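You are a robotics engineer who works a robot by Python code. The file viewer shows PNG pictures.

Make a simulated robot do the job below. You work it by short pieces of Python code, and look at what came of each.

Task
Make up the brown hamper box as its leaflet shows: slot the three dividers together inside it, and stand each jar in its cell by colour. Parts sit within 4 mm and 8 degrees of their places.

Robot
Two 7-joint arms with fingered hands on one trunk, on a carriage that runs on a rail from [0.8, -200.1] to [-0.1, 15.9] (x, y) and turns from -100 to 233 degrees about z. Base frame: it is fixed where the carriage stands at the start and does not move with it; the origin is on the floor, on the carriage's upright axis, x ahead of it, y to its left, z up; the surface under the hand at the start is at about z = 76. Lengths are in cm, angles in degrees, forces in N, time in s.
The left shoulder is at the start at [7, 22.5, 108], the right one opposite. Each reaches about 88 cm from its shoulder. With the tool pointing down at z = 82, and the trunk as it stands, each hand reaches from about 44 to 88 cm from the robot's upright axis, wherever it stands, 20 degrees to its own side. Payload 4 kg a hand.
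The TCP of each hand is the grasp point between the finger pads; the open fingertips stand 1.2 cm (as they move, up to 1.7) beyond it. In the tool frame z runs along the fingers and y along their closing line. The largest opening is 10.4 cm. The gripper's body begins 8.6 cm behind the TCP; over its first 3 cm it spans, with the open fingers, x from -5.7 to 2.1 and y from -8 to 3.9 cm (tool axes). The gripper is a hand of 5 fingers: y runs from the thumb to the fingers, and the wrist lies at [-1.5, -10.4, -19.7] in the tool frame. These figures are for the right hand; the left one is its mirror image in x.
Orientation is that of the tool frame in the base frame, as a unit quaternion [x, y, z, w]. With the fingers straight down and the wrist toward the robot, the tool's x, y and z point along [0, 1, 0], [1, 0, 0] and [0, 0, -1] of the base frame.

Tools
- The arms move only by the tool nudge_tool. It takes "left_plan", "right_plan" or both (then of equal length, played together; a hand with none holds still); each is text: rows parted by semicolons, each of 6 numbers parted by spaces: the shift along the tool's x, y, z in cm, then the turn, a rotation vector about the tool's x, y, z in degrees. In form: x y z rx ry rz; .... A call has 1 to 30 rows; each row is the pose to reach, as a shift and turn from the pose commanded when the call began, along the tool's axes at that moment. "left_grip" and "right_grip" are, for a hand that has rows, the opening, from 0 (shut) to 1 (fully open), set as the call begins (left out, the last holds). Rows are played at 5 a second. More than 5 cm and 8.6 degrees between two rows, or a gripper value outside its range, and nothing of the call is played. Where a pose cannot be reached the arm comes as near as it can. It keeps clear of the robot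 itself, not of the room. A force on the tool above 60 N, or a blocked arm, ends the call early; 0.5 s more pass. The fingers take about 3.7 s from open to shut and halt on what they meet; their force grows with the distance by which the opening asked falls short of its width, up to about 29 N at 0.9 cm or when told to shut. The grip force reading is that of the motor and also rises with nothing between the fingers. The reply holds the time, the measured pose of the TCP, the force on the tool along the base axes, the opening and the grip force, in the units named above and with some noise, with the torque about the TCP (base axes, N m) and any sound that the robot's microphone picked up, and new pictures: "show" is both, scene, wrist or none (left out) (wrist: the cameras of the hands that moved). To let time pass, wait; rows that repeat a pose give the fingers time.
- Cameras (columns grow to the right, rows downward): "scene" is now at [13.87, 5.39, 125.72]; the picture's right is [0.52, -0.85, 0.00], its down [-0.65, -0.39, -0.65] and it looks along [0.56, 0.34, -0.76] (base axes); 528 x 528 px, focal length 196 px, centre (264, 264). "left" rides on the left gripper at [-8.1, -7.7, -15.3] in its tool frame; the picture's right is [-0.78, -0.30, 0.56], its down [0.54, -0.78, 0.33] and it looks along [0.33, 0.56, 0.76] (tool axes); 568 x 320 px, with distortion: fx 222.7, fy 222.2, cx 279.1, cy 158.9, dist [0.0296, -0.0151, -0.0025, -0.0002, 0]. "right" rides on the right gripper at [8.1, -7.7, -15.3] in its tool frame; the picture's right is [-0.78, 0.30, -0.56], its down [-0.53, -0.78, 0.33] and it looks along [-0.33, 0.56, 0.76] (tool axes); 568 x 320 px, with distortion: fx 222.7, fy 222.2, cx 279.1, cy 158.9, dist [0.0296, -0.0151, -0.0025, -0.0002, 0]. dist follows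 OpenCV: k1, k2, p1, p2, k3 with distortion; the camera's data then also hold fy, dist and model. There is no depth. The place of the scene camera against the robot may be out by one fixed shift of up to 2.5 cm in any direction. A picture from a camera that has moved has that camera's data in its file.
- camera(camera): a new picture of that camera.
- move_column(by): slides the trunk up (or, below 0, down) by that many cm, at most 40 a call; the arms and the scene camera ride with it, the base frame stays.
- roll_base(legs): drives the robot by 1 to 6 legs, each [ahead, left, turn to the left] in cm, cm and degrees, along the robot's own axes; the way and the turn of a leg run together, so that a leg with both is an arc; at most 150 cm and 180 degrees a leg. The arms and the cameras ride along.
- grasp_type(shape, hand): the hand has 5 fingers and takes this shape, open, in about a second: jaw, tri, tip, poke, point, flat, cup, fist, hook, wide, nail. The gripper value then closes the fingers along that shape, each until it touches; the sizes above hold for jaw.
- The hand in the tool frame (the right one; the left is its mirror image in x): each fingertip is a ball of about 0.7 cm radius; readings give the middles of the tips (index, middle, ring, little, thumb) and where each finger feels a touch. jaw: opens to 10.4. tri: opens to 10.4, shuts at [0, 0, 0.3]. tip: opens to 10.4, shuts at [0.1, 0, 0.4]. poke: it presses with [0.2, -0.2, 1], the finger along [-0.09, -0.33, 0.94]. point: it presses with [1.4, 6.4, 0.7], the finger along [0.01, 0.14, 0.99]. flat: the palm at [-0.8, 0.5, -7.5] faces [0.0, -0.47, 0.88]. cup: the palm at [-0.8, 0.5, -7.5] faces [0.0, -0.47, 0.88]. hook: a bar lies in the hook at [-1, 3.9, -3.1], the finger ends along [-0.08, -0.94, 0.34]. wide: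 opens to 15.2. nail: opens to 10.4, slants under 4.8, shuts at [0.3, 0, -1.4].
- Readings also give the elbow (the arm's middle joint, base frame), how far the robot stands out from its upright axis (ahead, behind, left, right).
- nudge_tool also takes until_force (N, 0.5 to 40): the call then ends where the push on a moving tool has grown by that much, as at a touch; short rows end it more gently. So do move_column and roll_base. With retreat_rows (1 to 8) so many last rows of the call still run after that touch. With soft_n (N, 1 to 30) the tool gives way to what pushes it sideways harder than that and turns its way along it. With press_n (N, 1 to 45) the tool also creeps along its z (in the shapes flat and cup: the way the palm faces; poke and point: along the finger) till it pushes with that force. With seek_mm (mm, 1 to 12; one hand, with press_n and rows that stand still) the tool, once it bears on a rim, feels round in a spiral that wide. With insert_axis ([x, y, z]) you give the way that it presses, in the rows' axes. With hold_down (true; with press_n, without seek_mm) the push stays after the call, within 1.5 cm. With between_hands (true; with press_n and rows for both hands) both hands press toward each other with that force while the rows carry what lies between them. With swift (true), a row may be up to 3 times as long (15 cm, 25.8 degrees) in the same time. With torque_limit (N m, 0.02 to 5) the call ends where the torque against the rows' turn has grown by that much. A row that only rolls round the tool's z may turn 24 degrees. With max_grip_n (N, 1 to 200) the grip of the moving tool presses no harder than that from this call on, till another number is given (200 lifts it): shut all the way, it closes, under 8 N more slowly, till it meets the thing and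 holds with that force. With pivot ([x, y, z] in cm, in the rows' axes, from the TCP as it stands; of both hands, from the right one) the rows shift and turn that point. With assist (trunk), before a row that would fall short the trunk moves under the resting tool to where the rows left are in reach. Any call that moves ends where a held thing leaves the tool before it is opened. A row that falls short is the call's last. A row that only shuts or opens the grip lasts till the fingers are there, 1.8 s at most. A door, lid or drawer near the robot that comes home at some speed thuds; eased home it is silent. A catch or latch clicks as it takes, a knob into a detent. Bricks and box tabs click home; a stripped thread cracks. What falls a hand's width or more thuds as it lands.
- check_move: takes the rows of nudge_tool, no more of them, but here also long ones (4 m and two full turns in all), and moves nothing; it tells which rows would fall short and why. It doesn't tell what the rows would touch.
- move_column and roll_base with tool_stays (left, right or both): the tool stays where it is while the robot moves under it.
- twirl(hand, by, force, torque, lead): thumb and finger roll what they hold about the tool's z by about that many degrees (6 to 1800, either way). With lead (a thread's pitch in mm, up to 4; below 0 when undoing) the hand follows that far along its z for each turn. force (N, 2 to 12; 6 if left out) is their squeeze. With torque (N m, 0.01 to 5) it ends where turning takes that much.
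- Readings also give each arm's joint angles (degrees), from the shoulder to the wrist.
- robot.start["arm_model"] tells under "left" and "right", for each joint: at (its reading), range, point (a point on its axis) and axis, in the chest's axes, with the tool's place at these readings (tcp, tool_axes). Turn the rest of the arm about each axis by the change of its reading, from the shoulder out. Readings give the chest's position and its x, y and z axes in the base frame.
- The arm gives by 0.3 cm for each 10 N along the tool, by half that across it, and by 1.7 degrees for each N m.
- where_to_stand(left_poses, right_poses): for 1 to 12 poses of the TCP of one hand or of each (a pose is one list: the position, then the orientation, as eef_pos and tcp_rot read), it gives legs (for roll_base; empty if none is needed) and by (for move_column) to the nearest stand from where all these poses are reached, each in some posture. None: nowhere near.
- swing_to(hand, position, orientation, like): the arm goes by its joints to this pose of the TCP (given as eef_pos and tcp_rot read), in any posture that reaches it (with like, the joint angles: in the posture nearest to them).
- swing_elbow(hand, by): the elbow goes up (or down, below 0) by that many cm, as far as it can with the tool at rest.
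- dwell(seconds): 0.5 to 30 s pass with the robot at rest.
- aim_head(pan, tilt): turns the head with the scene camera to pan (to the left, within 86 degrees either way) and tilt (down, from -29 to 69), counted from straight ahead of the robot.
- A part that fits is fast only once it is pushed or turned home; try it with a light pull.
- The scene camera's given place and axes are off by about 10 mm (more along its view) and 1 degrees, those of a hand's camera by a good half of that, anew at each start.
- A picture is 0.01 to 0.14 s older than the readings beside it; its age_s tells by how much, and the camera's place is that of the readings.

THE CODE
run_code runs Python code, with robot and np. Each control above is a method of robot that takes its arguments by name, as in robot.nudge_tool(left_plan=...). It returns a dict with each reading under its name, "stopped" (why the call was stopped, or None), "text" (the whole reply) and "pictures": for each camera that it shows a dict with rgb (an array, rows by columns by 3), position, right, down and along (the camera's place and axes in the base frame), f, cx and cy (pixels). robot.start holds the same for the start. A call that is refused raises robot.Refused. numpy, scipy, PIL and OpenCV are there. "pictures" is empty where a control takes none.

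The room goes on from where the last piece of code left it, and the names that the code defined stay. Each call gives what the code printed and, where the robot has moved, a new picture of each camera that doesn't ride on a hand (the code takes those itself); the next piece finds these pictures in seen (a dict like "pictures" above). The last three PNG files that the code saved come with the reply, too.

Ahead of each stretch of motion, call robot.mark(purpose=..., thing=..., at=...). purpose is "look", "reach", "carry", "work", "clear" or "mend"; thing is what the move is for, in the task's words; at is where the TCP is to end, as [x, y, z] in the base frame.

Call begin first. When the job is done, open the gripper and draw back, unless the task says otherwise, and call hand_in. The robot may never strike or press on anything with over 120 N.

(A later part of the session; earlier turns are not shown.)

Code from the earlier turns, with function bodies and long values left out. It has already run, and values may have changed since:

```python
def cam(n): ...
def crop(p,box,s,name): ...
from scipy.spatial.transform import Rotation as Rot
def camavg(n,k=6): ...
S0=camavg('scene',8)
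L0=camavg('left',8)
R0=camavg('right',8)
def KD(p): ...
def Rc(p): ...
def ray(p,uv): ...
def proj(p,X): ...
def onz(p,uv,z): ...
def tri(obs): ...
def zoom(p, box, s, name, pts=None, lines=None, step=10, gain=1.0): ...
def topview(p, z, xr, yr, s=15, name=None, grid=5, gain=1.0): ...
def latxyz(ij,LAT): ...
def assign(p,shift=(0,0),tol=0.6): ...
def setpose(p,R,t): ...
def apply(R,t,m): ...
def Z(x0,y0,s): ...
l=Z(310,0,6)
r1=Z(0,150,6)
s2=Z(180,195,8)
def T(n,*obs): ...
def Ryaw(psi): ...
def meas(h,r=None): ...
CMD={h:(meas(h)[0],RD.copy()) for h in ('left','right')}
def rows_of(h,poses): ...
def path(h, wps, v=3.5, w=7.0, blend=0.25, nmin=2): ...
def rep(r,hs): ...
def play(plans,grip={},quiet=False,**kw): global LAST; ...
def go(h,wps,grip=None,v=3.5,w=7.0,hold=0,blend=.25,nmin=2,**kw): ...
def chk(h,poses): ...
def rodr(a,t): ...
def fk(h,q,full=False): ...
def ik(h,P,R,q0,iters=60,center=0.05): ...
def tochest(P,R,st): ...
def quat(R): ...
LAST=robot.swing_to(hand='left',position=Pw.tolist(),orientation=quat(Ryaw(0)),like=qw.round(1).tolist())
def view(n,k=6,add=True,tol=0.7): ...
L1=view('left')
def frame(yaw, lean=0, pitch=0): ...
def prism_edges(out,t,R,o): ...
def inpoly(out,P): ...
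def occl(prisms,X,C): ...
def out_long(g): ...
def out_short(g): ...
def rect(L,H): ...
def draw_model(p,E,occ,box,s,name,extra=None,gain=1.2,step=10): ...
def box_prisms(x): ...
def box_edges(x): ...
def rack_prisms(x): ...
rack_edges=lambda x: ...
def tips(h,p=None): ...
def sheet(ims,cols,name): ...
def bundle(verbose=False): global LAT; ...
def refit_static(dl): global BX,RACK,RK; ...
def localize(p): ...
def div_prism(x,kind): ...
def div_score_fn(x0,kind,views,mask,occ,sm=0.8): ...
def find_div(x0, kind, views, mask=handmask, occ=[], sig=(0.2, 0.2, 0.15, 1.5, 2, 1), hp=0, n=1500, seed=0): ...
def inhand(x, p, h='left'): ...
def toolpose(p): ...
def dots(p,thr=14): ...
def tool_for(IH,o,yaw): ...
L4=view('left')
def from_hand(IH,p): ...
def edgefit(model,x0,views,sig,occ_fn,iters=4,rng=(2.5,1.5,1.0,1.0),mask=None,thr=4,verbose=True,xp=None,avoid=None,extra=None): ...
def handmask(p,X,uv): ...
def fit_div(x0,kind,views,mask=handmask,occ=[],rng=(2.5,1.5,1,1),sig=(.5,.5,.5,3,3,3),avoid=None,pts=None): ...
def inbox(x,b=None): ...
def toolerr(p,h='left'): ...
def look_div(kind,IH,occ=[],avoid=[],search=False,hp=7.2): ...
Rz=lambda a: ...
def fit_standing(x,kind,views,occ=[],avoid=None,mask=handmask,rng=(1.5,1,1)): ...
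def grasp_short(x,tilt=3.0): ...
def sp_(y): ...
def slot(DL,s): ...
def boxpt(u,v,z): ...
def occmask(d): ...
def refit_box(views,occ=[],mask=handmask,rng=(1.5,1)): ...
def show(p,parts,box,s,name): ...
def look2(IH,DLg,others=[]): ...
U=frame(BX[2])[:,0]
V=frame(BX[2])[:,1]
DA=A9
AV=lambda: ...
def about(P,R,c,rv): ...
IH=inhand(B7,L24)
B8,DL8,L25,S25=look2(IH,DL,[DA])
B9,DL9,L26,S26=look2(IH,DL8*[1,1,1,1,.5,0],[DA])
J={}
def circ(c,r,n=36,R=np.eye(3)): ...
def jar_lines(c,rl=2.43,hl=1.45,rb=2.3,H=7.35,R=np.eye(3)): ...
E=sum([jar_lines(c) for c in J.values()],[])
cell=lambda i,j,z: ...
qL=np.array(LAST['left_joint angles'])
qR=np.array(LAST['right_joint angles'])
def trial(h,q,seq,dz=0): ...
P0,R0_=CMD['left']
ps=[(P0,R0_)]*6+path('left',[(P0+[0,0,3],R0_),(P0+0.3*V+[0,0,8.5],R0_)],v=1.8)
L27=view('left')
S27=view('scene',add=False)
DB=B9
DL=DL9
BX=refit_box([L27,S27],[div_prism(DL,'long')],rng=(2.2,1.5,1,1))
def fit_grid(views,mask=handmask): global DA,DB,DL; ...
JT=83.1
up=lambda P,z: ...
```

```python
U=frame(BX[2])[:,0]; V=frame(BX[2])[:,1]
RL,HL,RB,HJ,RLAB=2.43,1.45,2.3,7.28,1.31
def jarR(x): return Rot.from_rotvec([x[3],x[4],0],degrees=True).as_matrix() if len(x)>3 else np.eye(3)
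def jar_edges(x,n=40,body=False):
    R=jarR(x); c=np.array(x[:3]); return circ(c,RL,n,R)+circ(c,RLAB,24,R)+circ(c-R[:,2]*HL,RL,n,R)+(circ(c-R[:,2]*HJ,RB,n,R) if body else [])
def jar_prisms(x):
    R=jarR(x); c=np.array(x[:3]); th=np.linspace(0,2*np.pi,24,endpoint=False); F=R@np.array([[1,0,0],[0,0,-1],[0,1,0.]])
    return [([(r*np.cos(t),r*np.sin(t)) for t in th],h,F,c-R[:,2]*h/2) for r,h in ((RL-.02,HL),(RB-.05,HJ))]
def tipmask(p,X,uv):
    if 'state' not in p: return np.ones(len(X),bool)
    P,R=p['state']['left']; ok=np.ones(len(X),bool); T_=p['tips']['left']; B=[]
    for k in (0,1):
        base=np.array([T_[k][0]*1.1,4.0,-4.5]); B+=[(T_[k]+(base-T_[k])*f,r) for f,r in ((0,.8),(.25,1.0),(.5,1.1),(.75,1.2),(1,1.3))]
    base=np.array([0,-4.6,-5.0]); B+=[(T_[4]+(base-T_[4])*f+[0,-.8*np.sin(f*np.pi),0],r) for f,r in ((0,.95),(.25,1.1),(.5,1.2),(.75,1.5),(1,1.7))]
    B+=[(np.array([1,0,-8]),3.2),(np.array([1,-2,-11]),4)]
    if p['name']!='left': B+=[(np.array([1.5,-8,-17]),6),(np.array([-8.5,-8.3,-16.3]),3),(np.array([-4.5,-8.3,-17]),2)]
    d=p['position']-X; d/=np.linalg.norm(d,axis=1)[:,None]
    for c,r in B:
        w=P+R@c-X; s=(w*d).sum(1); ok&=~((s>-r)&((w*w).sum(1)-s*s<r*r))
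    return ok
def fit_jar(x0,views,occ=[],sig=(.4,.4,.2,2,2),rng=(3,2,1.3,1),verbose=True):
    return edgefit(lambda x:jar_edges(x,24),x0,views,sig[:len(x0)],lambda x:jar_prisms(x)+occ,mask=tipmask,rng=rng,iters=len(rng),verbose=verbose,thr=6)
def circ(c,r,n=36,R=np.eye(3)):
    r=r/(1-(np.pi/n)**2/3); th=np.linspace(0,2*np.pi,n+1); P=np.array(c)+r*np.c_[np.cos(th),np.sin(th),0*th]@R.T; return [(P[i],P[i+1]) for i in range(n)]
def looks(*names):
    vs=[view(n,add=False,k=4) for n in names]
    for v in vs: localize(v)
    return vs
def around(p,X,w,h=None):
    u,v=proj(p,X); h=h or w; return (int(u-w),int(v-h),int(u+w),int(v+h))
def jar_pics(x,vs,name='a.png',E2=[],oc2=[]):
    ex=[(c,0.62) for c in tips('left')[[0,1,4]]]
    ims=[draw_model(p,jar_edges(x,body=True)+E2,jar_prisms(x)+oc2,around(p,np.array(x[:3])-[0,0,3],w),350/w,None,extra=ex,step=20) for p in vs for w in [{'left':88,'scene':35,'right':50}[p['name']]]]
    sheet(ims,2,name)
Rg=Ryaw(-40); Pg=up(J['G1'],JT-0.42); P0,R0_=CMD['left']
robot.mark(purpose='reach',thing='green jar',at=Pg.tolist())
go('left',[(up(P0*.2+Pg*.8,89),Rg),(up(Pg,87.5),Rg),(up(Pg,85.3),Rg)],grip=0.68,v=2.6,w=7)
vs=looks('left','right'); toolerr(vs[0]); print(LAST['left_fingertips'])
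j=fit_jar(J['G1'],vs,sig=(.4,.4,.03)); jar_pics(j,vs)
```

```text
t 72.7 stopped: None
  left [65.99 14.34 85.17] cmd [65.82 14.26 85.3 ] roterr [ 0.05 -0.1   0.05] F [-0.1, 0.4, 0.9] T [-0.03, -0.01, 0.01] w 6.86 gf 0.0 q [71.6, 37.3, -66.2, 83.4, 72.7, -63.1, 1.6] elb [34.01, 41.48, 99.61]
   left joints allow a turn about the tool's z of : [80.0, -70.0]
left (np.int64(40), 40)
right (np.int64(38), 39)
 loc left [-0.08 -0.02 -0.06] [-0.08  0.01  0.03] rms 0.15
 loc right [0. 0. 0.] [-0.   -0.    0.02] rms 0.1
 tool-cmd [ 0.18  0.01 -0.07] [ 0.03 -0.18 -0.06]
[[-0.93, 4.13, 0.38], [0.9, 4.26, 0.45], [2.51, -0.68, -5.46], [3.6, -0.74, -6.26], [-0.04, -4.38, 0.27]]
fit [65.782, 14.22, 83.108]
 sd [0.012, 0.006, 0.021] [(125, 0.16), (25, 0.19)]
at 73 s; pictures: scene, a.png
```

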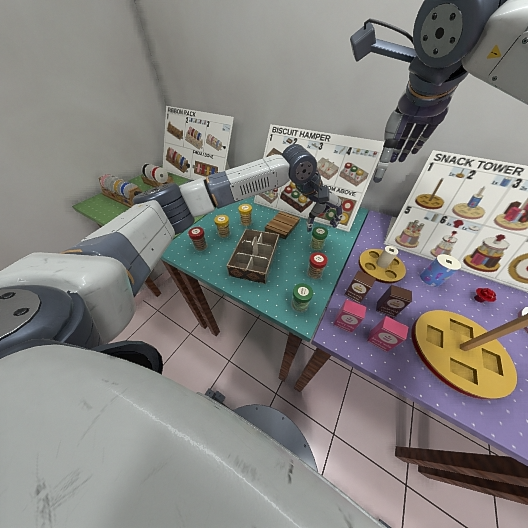

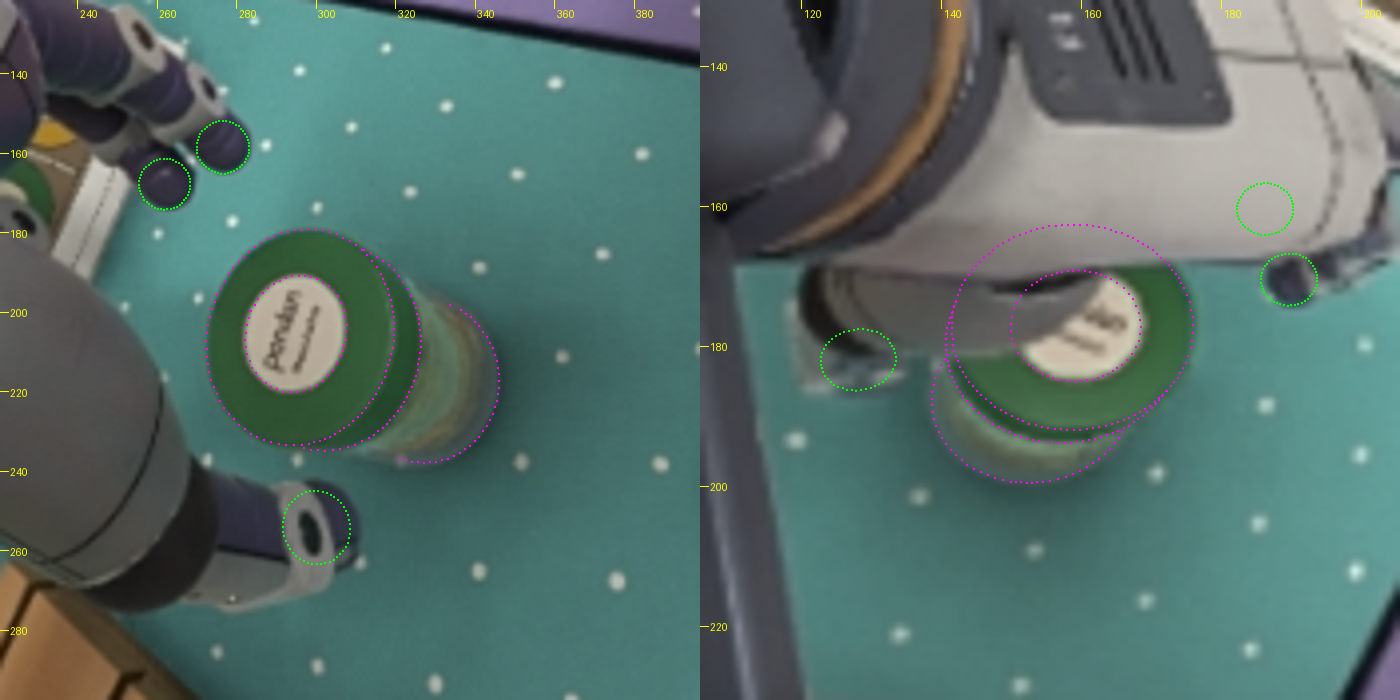

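```python
Pg=up(j,JT-0.40)+[-0.08,0,0]
go('left',[(Pg,Rg)],v=1.0)
go('left',[(Pg,Rg)],grip=0.0,nmin=1,hold=4,max_grip_n=10)
vs=looks('left','scene'); toolerr(vs[0]); print(LAST['left_fingertips'])
jg=fit_jar(np.r_[j,0,0],vs,sig=(.3,.3,.05,1.5,1.5)); jar_pics(jg,vs)
def jar_inhand(x,p):
    P,R=toolpose(p); return R.T@(x[:3]-P),R.T@jarR(x)[:,2]
JH=jar_inhand(jg,vs[0]); print(JH)
```

```text
t 74.1 stopped: None
  left [65.6  14.22 82.54] cmd [65.7  14.22 82.7 ] roterr [-0.01 -0.26  0.05] F [-0.2, 0.1, 0.2] T [-0.04, 0.02, 0.0] w 6.86 gf 0.1 q [68.9, 37.5, -66.7, 83.7, 71.0, -60.6, 1.7] elb [33.35, 41.48, 98.71]
   left joints allow a turn about the tool's z of : [80.0, -140.0]
t 76.4 stopped: None
  left [65.54 14.23 82.69] cmd [65.7  14.22 82.7 ] roterr [-0.01 -0.26  0.05] F [-0.8, 0.3, 0.4] T [-0.01, 0.02, 0.02] w 4.32 gf 9.8 q [68.9, 37.5, -66.7, 83.9, 70.9, -60.7, 1.9] elb [33.29, 41.96, 98.51]
   left_mean force : [-0.15, -0.07, 0.18]
   left_touch : [[-0.71, 2.28, 0.38], [0.63, 2.42, 0.35], None, None, [0.04, -2.52, 0.26]]
   right_mean force : [0.09, -0.18, -0.22]
   left joints allow a turn about the tool's z of : [80.0, -140.0]
left (np.int64(36), 36)
scene (np.int64(130), 130)
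 loc left [-0.01 -0.07  0.07] [-0.06 -0.01 -0.02] rms 0.17
 loc scene [-0.    0.   -0.01] [ 0.01 -0.   -0.  ] rms 0.18
 tool-cmd [-0.09 -0.05 -0.07] [ 0.04 -0.23 -0.01]
[[-0.97, 2.83, 0.4], [0.93, 2.86, 0.38], [2.46, -0.56, -6.33], [3.55, -0.77, -6.96], [-0.03, -3.03, 0.28]]
fit [65.654, 14.284, 83.118, 0.217, -0.533]
 sd [0.02, 0.007, 0.033, 0.471, 0.353] [(100, 0.2)] 
(array([ 0.11078494, -0.04065488, -0.48845552]), array([-0.00577289, -0.0020186 , -0.9999813 ]))
at 76 s; pictures: scene, a.png
```

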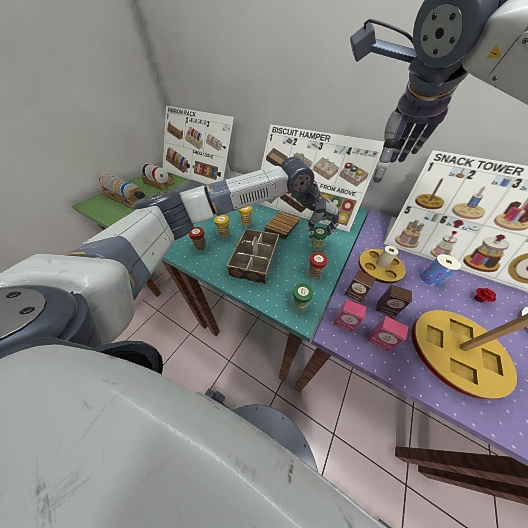

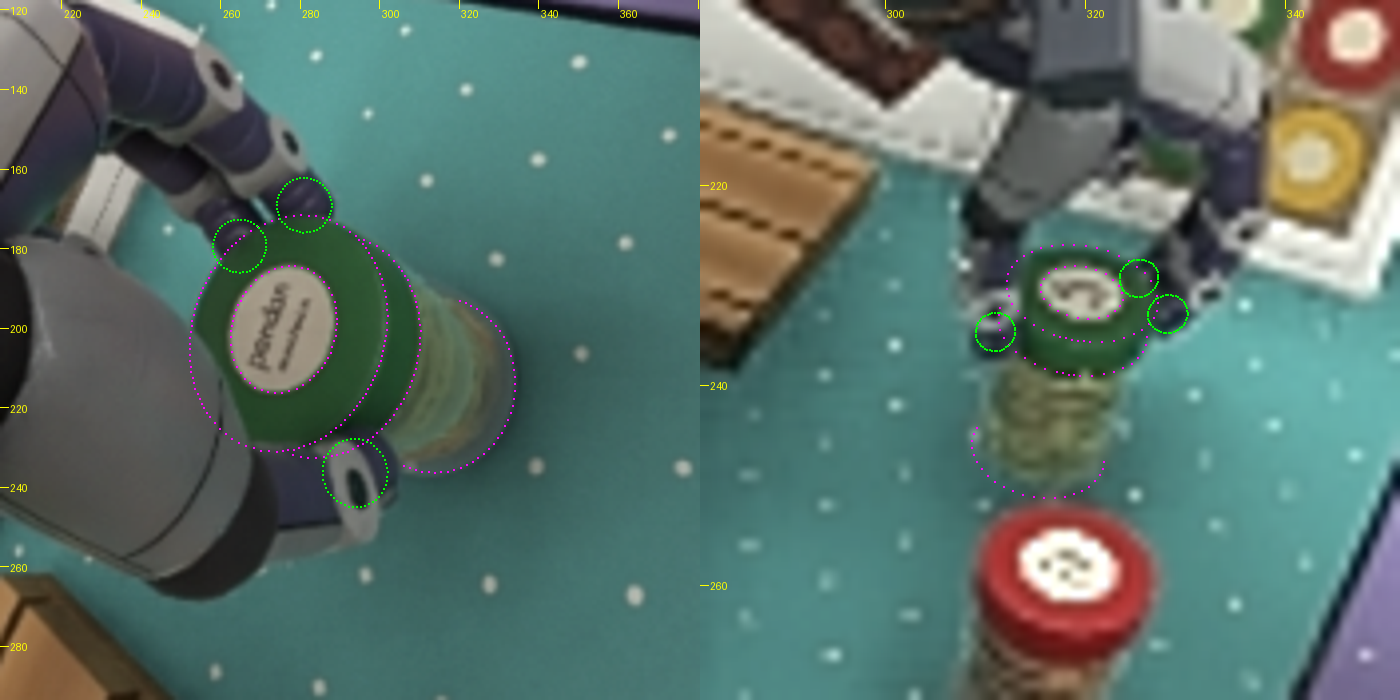

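```python
PLACED={}
def cellc(i,j):
    # centre of the cell between the measured walls, blended with the nominal place
    a,b,lg=inbox(DA),inbox(DB),inbox(DL); v0=j*2.88
    ua=a[0]-np.radians(a[3]-90)*v0; ub=b[0]-np.radians(b[3]-90)*v0; Li=BX[4]/2-.31; Wi=BX[5]/2-.31
    u={-1:(-Li+ua-.15)/2,0:(ua+ub)/2,1:(Li+ub+.15)/2}[i]; vl=lg[1]+np.radians(lg[3])*u
    v=(vl+j*.15+j*Wi)/2
    return (u+i*5.76)/2,(v+j*2.9)/2
def tool_for_jar(JH,bottom,psi,level=True):
    R=Ryaw(psi)
    if level:
        a=R@JH[1]; R=Rot.from_rotvec(np.cross(a,[0,0,1.])).as_matrix()@R
    return np.array(bottom)-R@(JH[0]-JH[1]*HJ),R
def jar_clear(ps,skip=()):
    m={}
    pts=[CMD['left'][0]]+[p for p,_ in ps]; pts=np.concatenate([np.linspace(pts[i],pts[i+1],6) for i in range(len(pts)-1)])
    for P in pts:
        zb=P[2]-6.85; u,v=(frame(BX[2]).T@(P-np.r_[BX[:2],0]))[:2]
        d={'tab':max(np.hypot(max(abs(u)-2,0),max(abs(v)-.16,0))-RB,zb-85.1),'box':max(np.hypot(max(abs(u)-8.85,0),max(abs(v)-6.02,0))-RB,zb-BX[3])}
        for k,c in {**J,**PLACED}.items():
            if k not in skip: d[k]=max(np.linalg.norm(P[:2]-c[:2])-2*RL,zb-c[2])
        for k in d: m[k]=min(m.get(k,99),d[k])
    print('clear',{k:round(float(v),1) for k,v in m.items()},len(ps),'rows'); return min(m.values())
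cu,cv=cellc(0,1); print(cu,cv); PSI=14
P0,R0_=CMD['left']; Ph,Rh=tool_for_jar(JH,boxpt(cu,cv+0.45,BX[3]+1.1),PSI,False)
ps=path('left',[(up(P0,86),R0_),(up(P0,90.3)+[-1,3,0],R0_),(boxpt(6,5,90),Ryaw(5)),(Ph,Rh)],v=2.2,w=7)
assert jar_clear(ps,['G1'])>0.7
robot.mark(purpose='carry',thing='green jar',at=tool_for_jar(JH,boxpt(cu,cv,BX[7]),PSI)[0].tolist())
play({'left':ps})
def grid_prisms(): return box_prisms(BX)+[div_prism(DL,'long'),div_prism(DA,'short'),div_prism(DB,'short')]
def grid_edges(): return box_edges(BX)[:8]+sum([prism_edges(*div_prism(x,k)) for x,k in ((DL,'long'),(DA,'short'),(DB,'short'))],[])
def look_jar(JH,name='a.png',standing=False):
    vs=looks('left','scene'); toolerr(vs[0]); P,R=toolpose(vs[0]); a=R@JH[1]
    x0=np.r_[P+R@JH[0],np.degrees(-a[1]),np.degrees(a[0])]
    oc=grid_prisms()+sum([jar_prisms(c) for c in PLACED.values()],[])
    x=fit_jar(x0,vs,occ=oc,sig=(.2,.2,.1,2,2),rng=(2.5,1.5,1,1))
    top=inbox(np.r_[x[:3],0,0,0])[:3]; bot=inbox(np.r_[x[:3]-jarR(x)[:,2]*HJ,0,0,0])[:3]; print('top',top,'bottom',bot)
    jar_pics(x,vs,name,grid_edges(),oc); return x,vs
jx,vs=look_jar(JH); print(jar_inhand(jx,vs[0]))
```

```text
0.046534512719466736 2.9117006990021665
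clear {'tab': 0.7, 'box': 1.0, 'R1': 7.5, 'Y1': 8.2, 'Y2': 6.5, 'R2': 11.5, 'G2': 19.2} 19 rows
t 80.5 stopped: None
  left [48.83 32.69 88.57] cmd [48.83 32.53 88.7 ] roterr [-0.18  0.14 -0.03] F [-0.1, 0.0, -0.7] T [-0.01, -0.02, -0.02] w 4.26 gf 9.9 q [63.7, 75.1, -60.3, 127.7, 54.1, -81.1, 65.2] elb [16.82, 54.89, 104.28]
   left_touch : [[-0.74, 2.28, 0.45], [0.65, 2.45, 0.37], None, None, [-0.11, -2.47, 0.36]]
   left joints allow a turn about the tool's z of : [220.0, -110.0]
left (np.int64(93), 94)
scene (np.int64(137), 137)
 loc left [-0.08  0.    0.01] [ 0.02 -0.03  0.24] rms 0.15
 loc scene [-0.01 -0.   -0.01] [-0. -0.  0.] rms 0.17
 tool-cmd [ 0.15  0.18 -0.14] [-0.07  0.09 -0.09]
fit [48.919, 32.816, 89.019, 0.197, -0.887]
 sd [0.015, 0.021, 0.041, 0.366, 0.499] [(100, 0.21)] 
top [ 0.24  3.46 12.8 ] bottom [0.35 3.45 5.52]
(array([ 0.11320616, -0.03676677, -0.46140359]), array([-0.00049673, -0.0176367 , -0.99984434]))
at 81 s; pictures: scene, a.png
```

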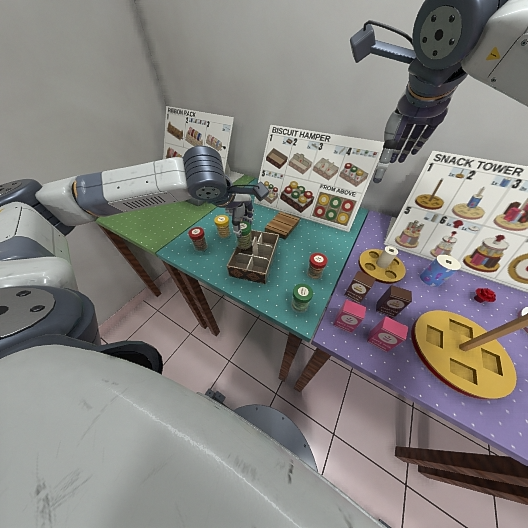

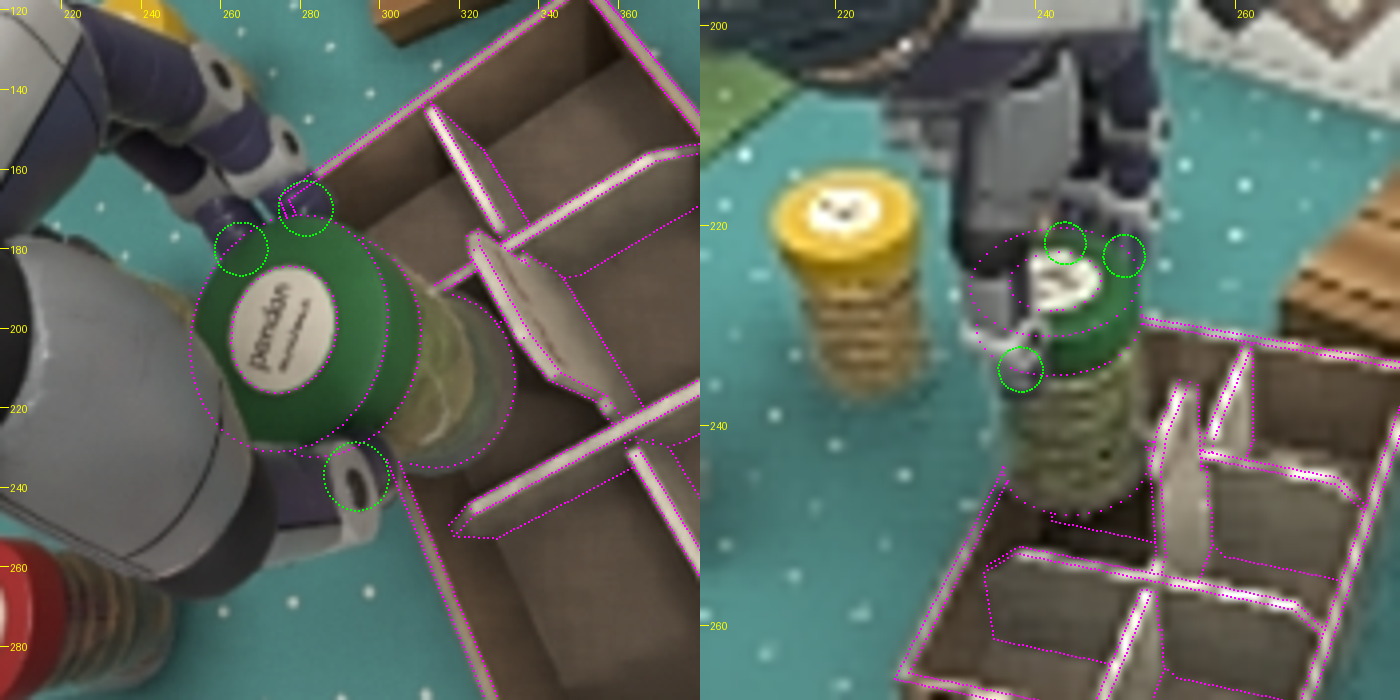

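```python
def blendJH(a,b):
    n=a[1]+b[1]; return b[0],n/np.linalg.norm(n)
JH=blendJH(JH,jar_inhand(jx,vs[0]))
def lower_jar(JH,cu,cv,psi):
    Pa,R=tool_for_jar(JH,boxpt(cu,cv,BX[3]+0.55),psi,False); Pb,_=tool_for_jar(JH,boxpt(cu,cv,BX[7]),psi,False)
    P0,_=CMD['left']; ps=[(P0+(Pa-P0)*f,R) for f in (0.4,0.8)]+[(Pa,R)]
    zs=list(np.arange(Pa[2]-0.35,Pb[2]+0.5,-0.48))+[Pb[2]+d for d in (0.35,0.15,0.02,-0.08,-0.08,-0.08)]
    ps+=[(up(Pb,z),R) for z in zs]
    return play({'left':ps},until_force=3)
lower_jar(JH,cu,cv,PSI)
jx,vs=look_jar(JH)
```

```text
t 84.3 stopped: None
  left [48.86 32.05 82.97] cmd [48.89 32.1  82.96] roterr [-0.18  0.14 -0.19] F [-0.1, 0.2, 1.2] T [-0.02, 0.03, 0.01] w 4.26 gf 10.0 q [59.7, 74.4, -66.9, 127.2, 45.9, -75.1, 69.8] elb [16.69, 54.66, 103.25]
   left_mean force : [-0.01, 0.39, 1.3]
   left_touch : [[-0.73, 2.23, 0.4], [0.65, 2.39, 0.31], None, None, [0.01, -2.6, 0.35]]
   right_mean force : [0.03, -0.41, 0.02]
   left joints allow a turn about the tool's z of : [230.0, -100.0]
left (np.int64(75), 75)
scene (np.int64(137), 137)
 loc left [-0.    0.02  0.02] [-0.09  0.02  0.  ] rms 0.38
 loc scene [ 0.   -0.02 -0.01] [-0.01 -0.01 -0.02] rms 0.18
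 tool-cmd [ 0.02 -0.04  0.05] [-0.19  0.13 -0.09]
fit [48.843, 32.179, 83.487, -0.324, -1.517]
 sd [0.016, 0.025, 0.044, 0.514, 0.589] [(75, 0.28)] 
top [-0.02  2.87  7.27] bottom [ 0.16  2.77 -0.01]
at 84 s; pictures: scene, a.png
```

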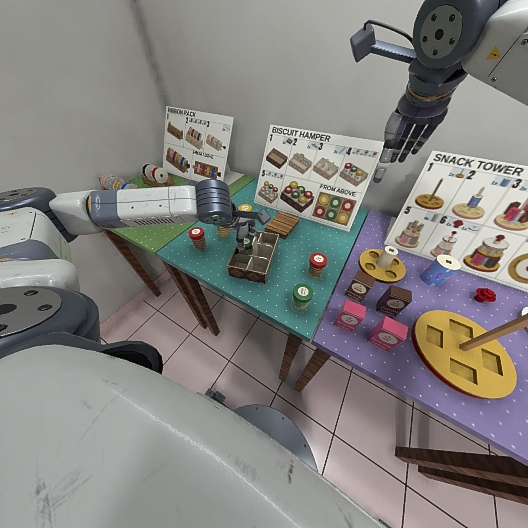

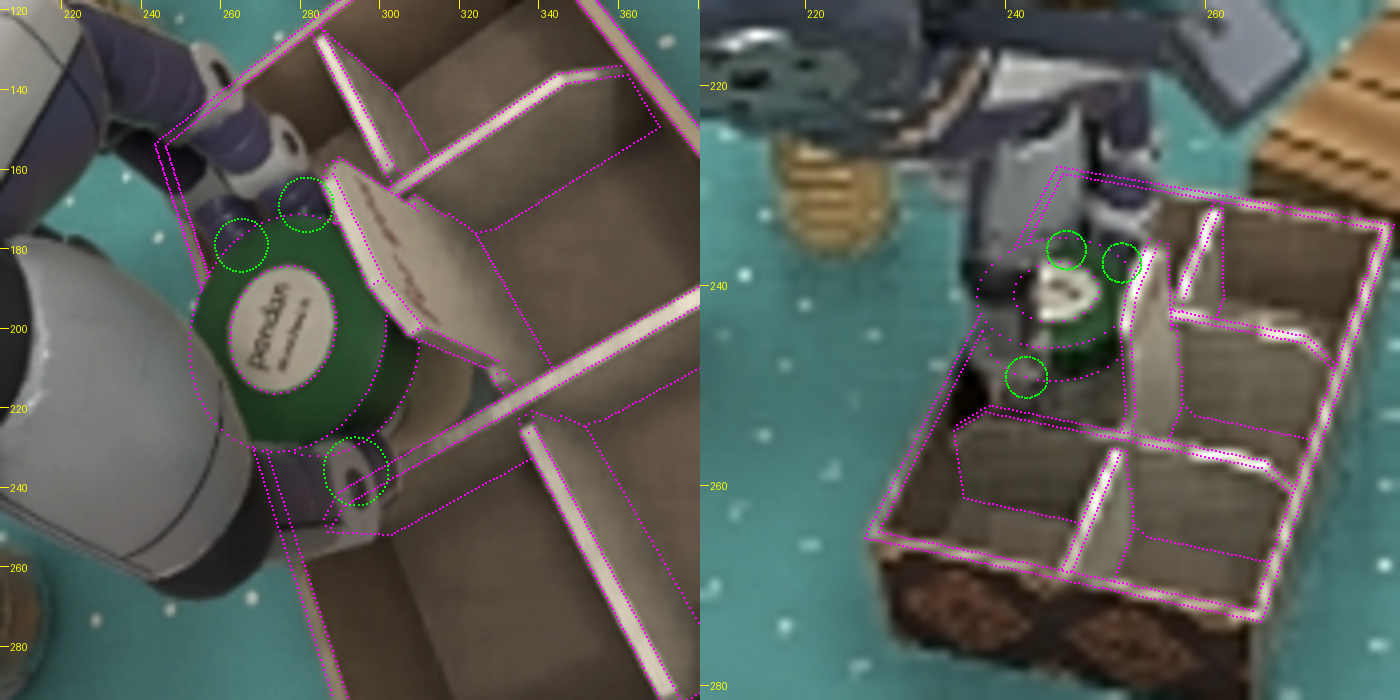

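```python
def release_jar(key,thing,grip,jx,i,j):
    P0,R0_=CMD['left']
    robot.mark(purpose='clear',thing=thing,at=(P0+[0,0,5]).tolist())
    go('left',[(P0,R0_)],grip=grip,nmin=1,hold=2)
    vs=looks('left','scene'); oc=grid_prisms()+sum([jar_prisms(c) for c in PLACED.values()],[])
    x=fit_jar(up(jx,BX[7]+HJ),vs,occ=oc,sig=(.3,.3,.03),rng=(3,2,1.3,1)); PLACED[key]=x; J.pop(key,None)
    print('rests at',inbox(np.r_[x,0,0,0])[:3],'nominal',(i*5.76,j*2.9)); jar_pics(x,vs,'a.png',grid_edges(),oc)
    refit_box(vs[:1],oc[4:]+jar_prisms(x),mask=tipmask); return vs
release_jar('G1','green jar',0.68,jx,0,1)
chk('left',[(cell(0,1,88),Ryaw(14)),(up(J['R2'],87),Ryaw(-10)),(up(J['R2'],82.7),Ryaw(-10)),(up(J['R2'],92),Ryaw(-10)),(cell(1,1,92),Ryaw(-35)),(cell(1,1,83),Ryaw(-35)),(cell(1,1,88),Ryaw(-35)),(up(J['Y2'],87),Ryaw(-50)),(up(J['Y2'],82.7),Ryaw(-50)),(cell(-1,1,90),Ryaw(-70)),(cell(-1,1,83),Ryaw(-70))])
```

```text
t 86.0 stopped: None
  left [48.9  32.08 82.83] cmd [48.89 32.1  82.96] roterr [-0.18  0.14 -0.19] F [0.2, -0.3, -0.3] T [0.01, 0.02, -0.03] w 7.32 gf 0.1 q [59.6, 74.4, -66.9, 127.1, 45.8, -75.1, 69.8] elb [16.89, 54.68, 103.27]
   left_mean force : [0.09, 0.07, 0.89]
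   right_mean force : [0.08, -0.16, 0.11]
   left joints allow a turn about the tool's z of : [230.0, -100.0]
left (np.int64(66), 66)
scene (np.int64(133), 133)
 loc left [-0.09  0.02 -0.05] [-0.05  0.13  0.02] rms 0.31
 loc scene [-0.   -0.01 -0.03] [-0.   -0.   -0.02] rms 0.18
fit [48.823, 32.165, 83.529]
 sd [0.01, 0.015, 0.023] [(94, 0.26)] 
rests at [-0.04  2.86  7.31] nominal (0.0, 2.9)
 box moved (u,v,yaw) [-0.006  0.003  0.006]
every row is in reach
left fingertips at the last pose, as now bent (base frame): [[43.9, 26.2, 82.5], [45.6, 26.9, 82.5], [45.4, 32.1, 88.5], [46.5, 32.7, 89.1], [41.8, 34.6, 82.6]]
at 86 s; pictures: scene, a.png
```

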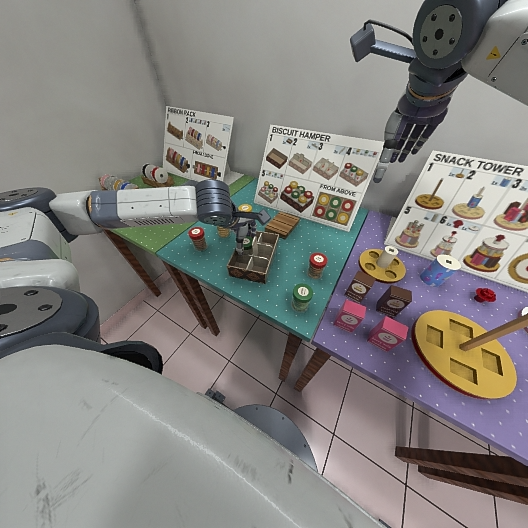

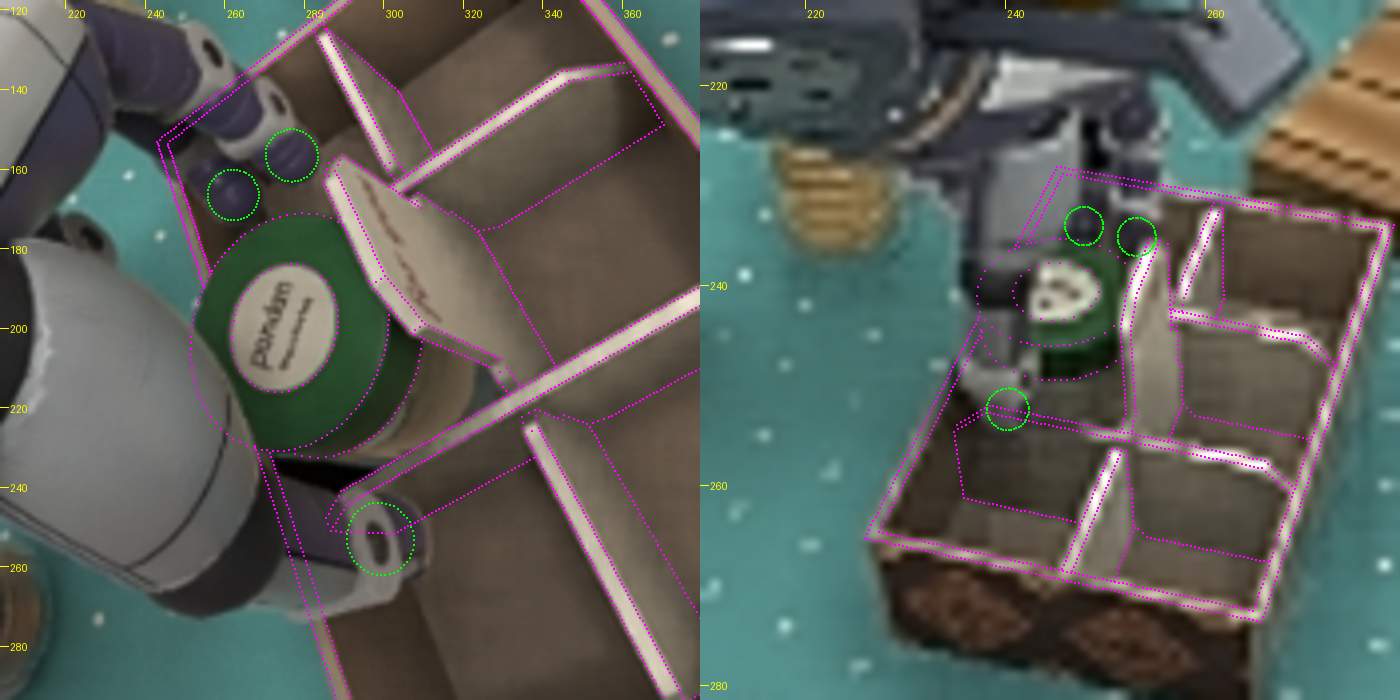

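```python
def pick_jar(key,thing,psi,ztr=87.3,grip=None,via=[]):
    global JH
    Rg=Ryaw(psi); Pg=up(J[key],JT-0.40); P0,R0_=CMD['left']
    robot.mark(purpose='reach',thing=thing,at=Pg.tolist())
    w0=[(up(P0,ztr),R0_)] if P0[2]<ztr-1.5 else []
    go('left',w0+via+[(up(Pg,ztr),Rg),(Pg,Rg)],grip=grip,v=2.2,w=7)
    vs=looks('left','scene'); toolerr(vs[0])
    j=fit_jar(J[key],vs,sig=(.4,.4,.03)); off=jar_inhand(j,vs[0])[0]; print('jar in tool',off.round(2))
    if np.linalg.norm(off[:2])>0.5: jar_pics(j,vs); return False
    if np.linalg.norm(off[:2])>0.22: Pg=Pg+0.7*Rg@np.r_[off[:2],0]
    go('left',[(Pg,Rg)],grip=0.0,nmin=1,hold=3,max_grip_n=10)
    vs=looks('left','scene')
    jg=fit_jar(np.r_[j,0,0],vs,sig=(.3,.3,.05,1.5,1.5)); jar_pics(jg,vs); JH=jar_inhand(jg,vs[0]); print(JH)
    return 4.0<LAST['left_gripper_width']<4.7 and LAST['left_gripper_force']>8
print(pick_jar('R2','red jar',-10))
```

```text
t 89.4 stopped: None
  left [44.69 49.1  82.58] cmd [44.6  49.06 82.7 ] roterr [-0.16  0.01  0.18] F [0.7, -0.2, 0.6] T [0.01, 0.0, 0.02] w 7.32 gf 0.1 q [54.9, 100.2, -70.0, 110.1, 89.5, -37.2, 1.8] elb [3.95, 56.27, 110.72]
   left joints allow a turn about the tool's z of : [170.0, -160.0]
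left (np.int64(67), 67)
scene (np.int64(151), 151)
 loc left [ 0.08 -0.02 -0.06] [-0.04  0.03  0.02] rms 0.13
 loc scene [-0.01 -0.   -0.02] [ 0.01  0.   -0.01] rms 0.18
 tool-cmd [ 0.07  0.04 -0.13] [-0.18  0.01  0.2 ]
fit [44.57, 49.045, 83.089]
 sd [0.012, 0.008, 0.022] [(122, 0.2)] 
jar in tool [-0.07 -0.09 -0.51]
t 92.3 stopped: None
  left [44.66 49.12 82.59] cmd [44.6  49.06 82.7 ] roterr [-0.16  0.01  0.18] F [0.3, -0.6, 0.7] T [0.03, -0.03, 0.01] w 4.04 gf 10.1 q [54.9, 100.2, -70.0, 110.2, 89.4, -37.2, 1.9] elb [3.95, 56.27, 110.72]
   left_mean force : [0.02, 0.12, -0.01]
   left_touch : [[-0.62, 2.05, 0.38], [0.72, 2.05, 0.38], None, None, [-0.16, -2.77, 0.24]]
   right_mean force : [0.01, -0.02, -0.04]
   left joints allow a turn about the tool's z of : [170.0, -160.0]
left (np.int64(68), 68)
scene (np.int64(150), 150)
 loc left [ 0.1   0.   -0.03] [-0.03  0.02 -0.  ] rms 0.13
 loc scene [-0.01 -0.   -0.02] [ 0.01  0.01 -0.01] rms 0.18
fit [44.307, 49.069, 83.097, -0.222, -0.797]
 sd [0.018, 0.012, 0.034, 0.405, 0.449] [(102, 0.18)] 
(array([-0.1097316 , -0.31920885, -0.54654722]), array([-0.00080011, -0.01400184, -0.99990165]))
True
at 92 s; pictures: scene, a.png
```

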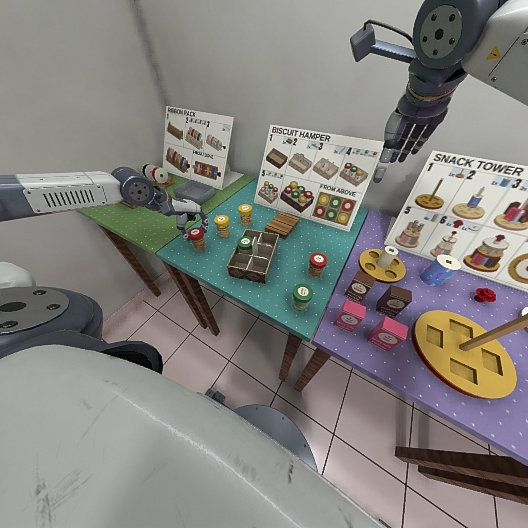

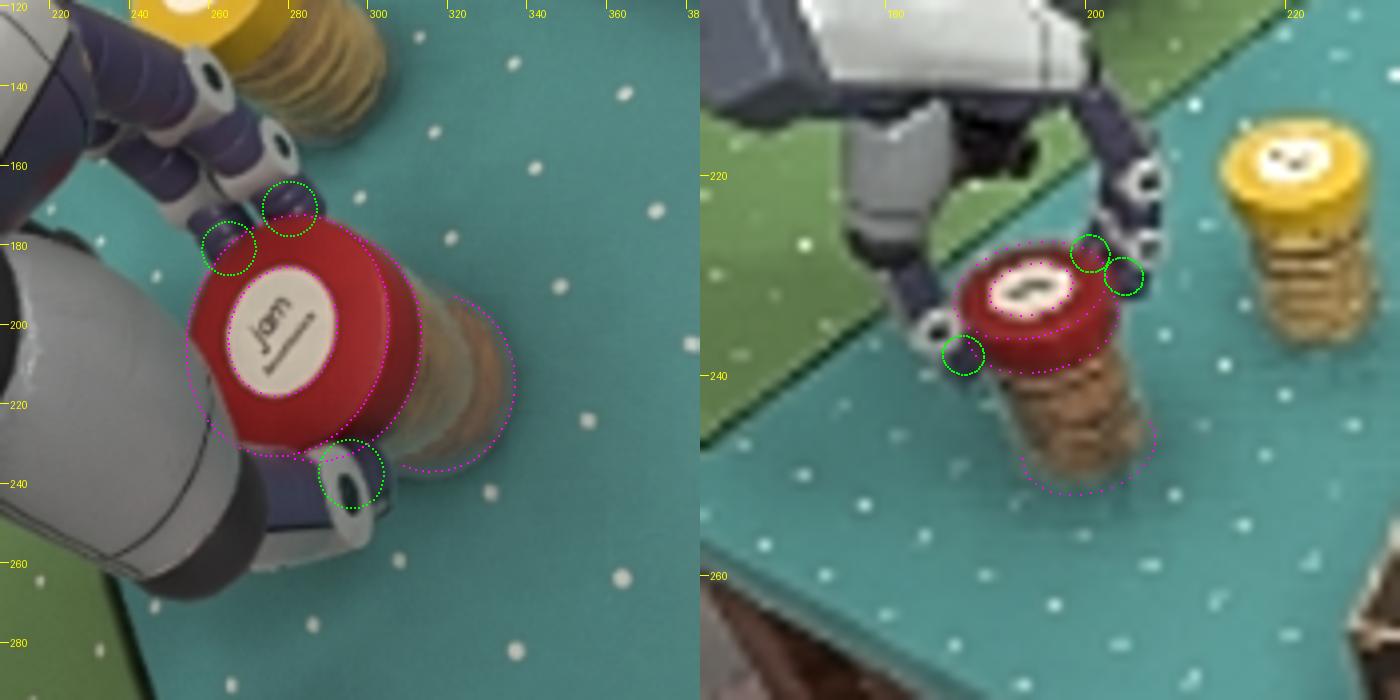

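```python
def carry_jar(key,thing,i,j,psi,ztr,off=(0,0),via=[],need=0.6):
    global JH,cu,cv,PSI
    cu,cv=cellc(i,j); PSI=psi; print('cell',round(cu,2),round(cv,2))
    P0,R0_=CMD['left']; Ph,Rh=tool_for_jar(JH,boxpt(cu+off[0],cv+off[1],BX[3]+1.1),psi,False)
    ps=path('left',[(up(P0,85.5),R0_),(up(P0,ztr),R0_)]+via+[(up(Ph,ztr),Rh),(Ph,Rh)],v=2.2,w=7)
    assert jar_clear(ps,[key])>need
    robot.mark(purpose='carry',thing=thing,at=tool_for_jar(JH,boxpt(cu,cv,BX[7]),psi)[0].tolist())
    play({'left':ps})
    jx,vs=look_jar(JH); JH=blendJH(JH,jar_inhand(jx,vs[0])); print(JH); return jx
jx=carry_jar('R2','red jar',1,1,-35,91.5,off=(0.3,0.1))
```

```text
cell 5.79 2.92
clear {'tab': 2.8, 'box': 1.0, 'R1': 18.9, 'Y1': 8.0, 'Y2': 1.6, 'G2': 23.1, 'G1': 1.2} 16 rows
t 95.9 stopped: None
  left [54.88 34.14 88.44] cmd [54.9  34.   88.64] roterr [0.1  0.05 0.03] F [-1.2, -0.5, -0.1] T [0.0, 0.03, -0.02] w 4.01 gf 10.1 q [66.0, 72.5, -60.4, 102.7, 89.3, -61.4, -7.8] elb [18.31, 54.66, 103.73]
   left_touch : [[-0.83, 2.13, 0.44], [0.79, 2.01, 0.4], None, None, [-0.09, -2.8, 0.27]]
   left joints allow a turn about the tool's z of : [160.0, -170.0]
left (np.int64(104), 104)
scene (np.int64(149), 149)
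 loc left [-0.03 -0.07 -0.07] [-0.01 -0.02  0.07] rms 0.11
 loc scene [ 0.01 -0.03  0.01] [-0.01 -0.01  0.02] rms 0.18
 tool-cmd [-0.01  0.1  -0.19] [0.05 0.13 0.09]
fit [54.58, 34.236, 89.026, 0.364, -0.116]
 sd [0.025, 0.007, 0.043, 0.495, 0.386] [(102, 0.2)] 
top [ 6.07  3.24 12.81] bottom [6.09 3.28 5.53]
(array([-0.06020084, -0.33595434, -0.57590724]), array([-0.00390023, -0.00717967, -0.99996662]))
at 96 s; pictures: scene, a.png
```

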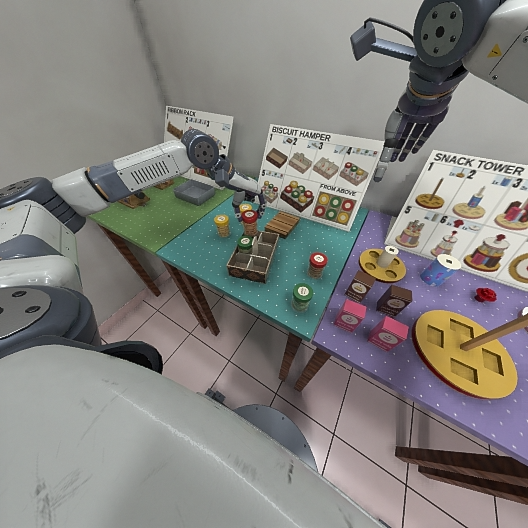

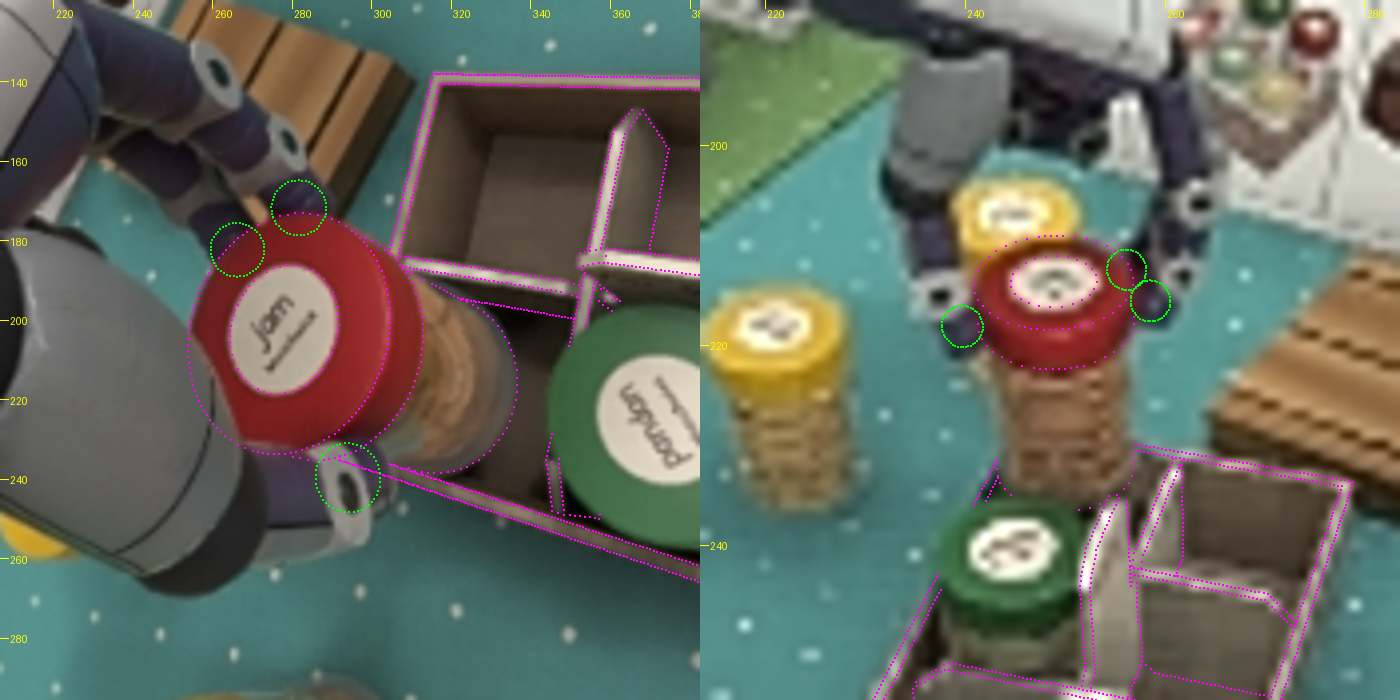

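```python
def place_jar(key,thing,i,j,grip):
    lower_jar(JH,cu,cv,PSI)
    jx,vs=look_jar(JH); top=inbox(np.r_[jx[:3],0,0,0])[:3]
    if abs(top[2]-HJ)<0.17 and np.hypot(top[0]-cu,top[1]-cv)<0.22:
        release_jar(key,thing,grip,jx,i,j); return True
    return False
print(place_jar('R2','red jar',1,1,0.66))
```

```text
t 99.9 stopped: stopped in row 17 (left hand): the force on the tool changed by as much as was asked; the commanded pose now lies on the row's line, as far along as the tool got
  left [54.69 33.79 82.94] cmd [54.69 33.79 82.94] roterr [0.1  0.05 0.03] F [0.2, 0.1, -0.1] T [0.0, 0.01, -0.03] w 4.01 gf 10.1 q [60.0, 72.2, -62.5, 102.7, 86.1, -54.1, -8.2] elb [17.9, 54.38, 102.63]
   left_touch : [[-0.64, 2.1, 0.41], [0.71, 1.98, 0.39], None, None, [0.08, -2.83, 0.26]]
   left joints allow a turn about the tool's z of : [160.0, -170.0]
   stopped in row 17 (left hand) : the force on the tool changed by as much as was asked; the commanded pose now lies on the row's line, as far along as the tool got
left (np.int64(83), 83)
scene (np.int64(143), 143)
 loc left [ 0.02  0.01 -0.02] [ 0.02 -0.03  0.07] rms 0.14
 loc scene [ 0.01 -0.03 -0.01] [-0.02 -0.01  0.01] rms 0.18
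 tool-cmd [ 0.04 -0.04 -0.  ] [0.05 0.12 0.11]
fit [54.362, 33.89, 83.545, -0.68, -0.234]
 sd [0.025, 0.008, 0.043, 0.544, 0.404] [(100, 0.23)] 
top [5.76 2.97 7.33] bottom [5.77 2.88 0.05]
t 101.3 stopped: None
  left [54.72 33.81 82.94] cmd [54.69 33.79 82.94] roterr [0.1  0.05 0.03] F [-0.2, 0.4, -0.3] T [-0.01, -0.02, 0.02] w 7.18 gf 0.1 q [60.0, 72.3, -62.5, 102.7, 86.0, -54.0, -8.2] elb [17.9, 54.38, 102.63]
   left_mean force : [-0.13, 0.19, 0.11]
   right_mean force : [0.14, -0.15, 0.02]
   left joints allow a turn about the tool's z of : [160.0, -170.0]
left (np.int64(82), 82)
scene (np.int64(144), 144)
 loc left [ 0.02  0.01 -0.03] [ 0.02 -0.04  0.07] rms 0.14
 loc scene [ 0.01 -0.03 -0.01] [-0.03 -0.01  0.01] rms 0.18
fit [54.386, 33.92, 83.488]
 sd [0.013, 0.006, 0.022] [(125, 0.24)] 
rests at [5.79 2.99 7.27] nominal (5.76, 2.9)
 box moved (u,v,yaw) [ 0.004 -0.009 -0.024]
True
at 101 s; pictures: scene, a.png
```

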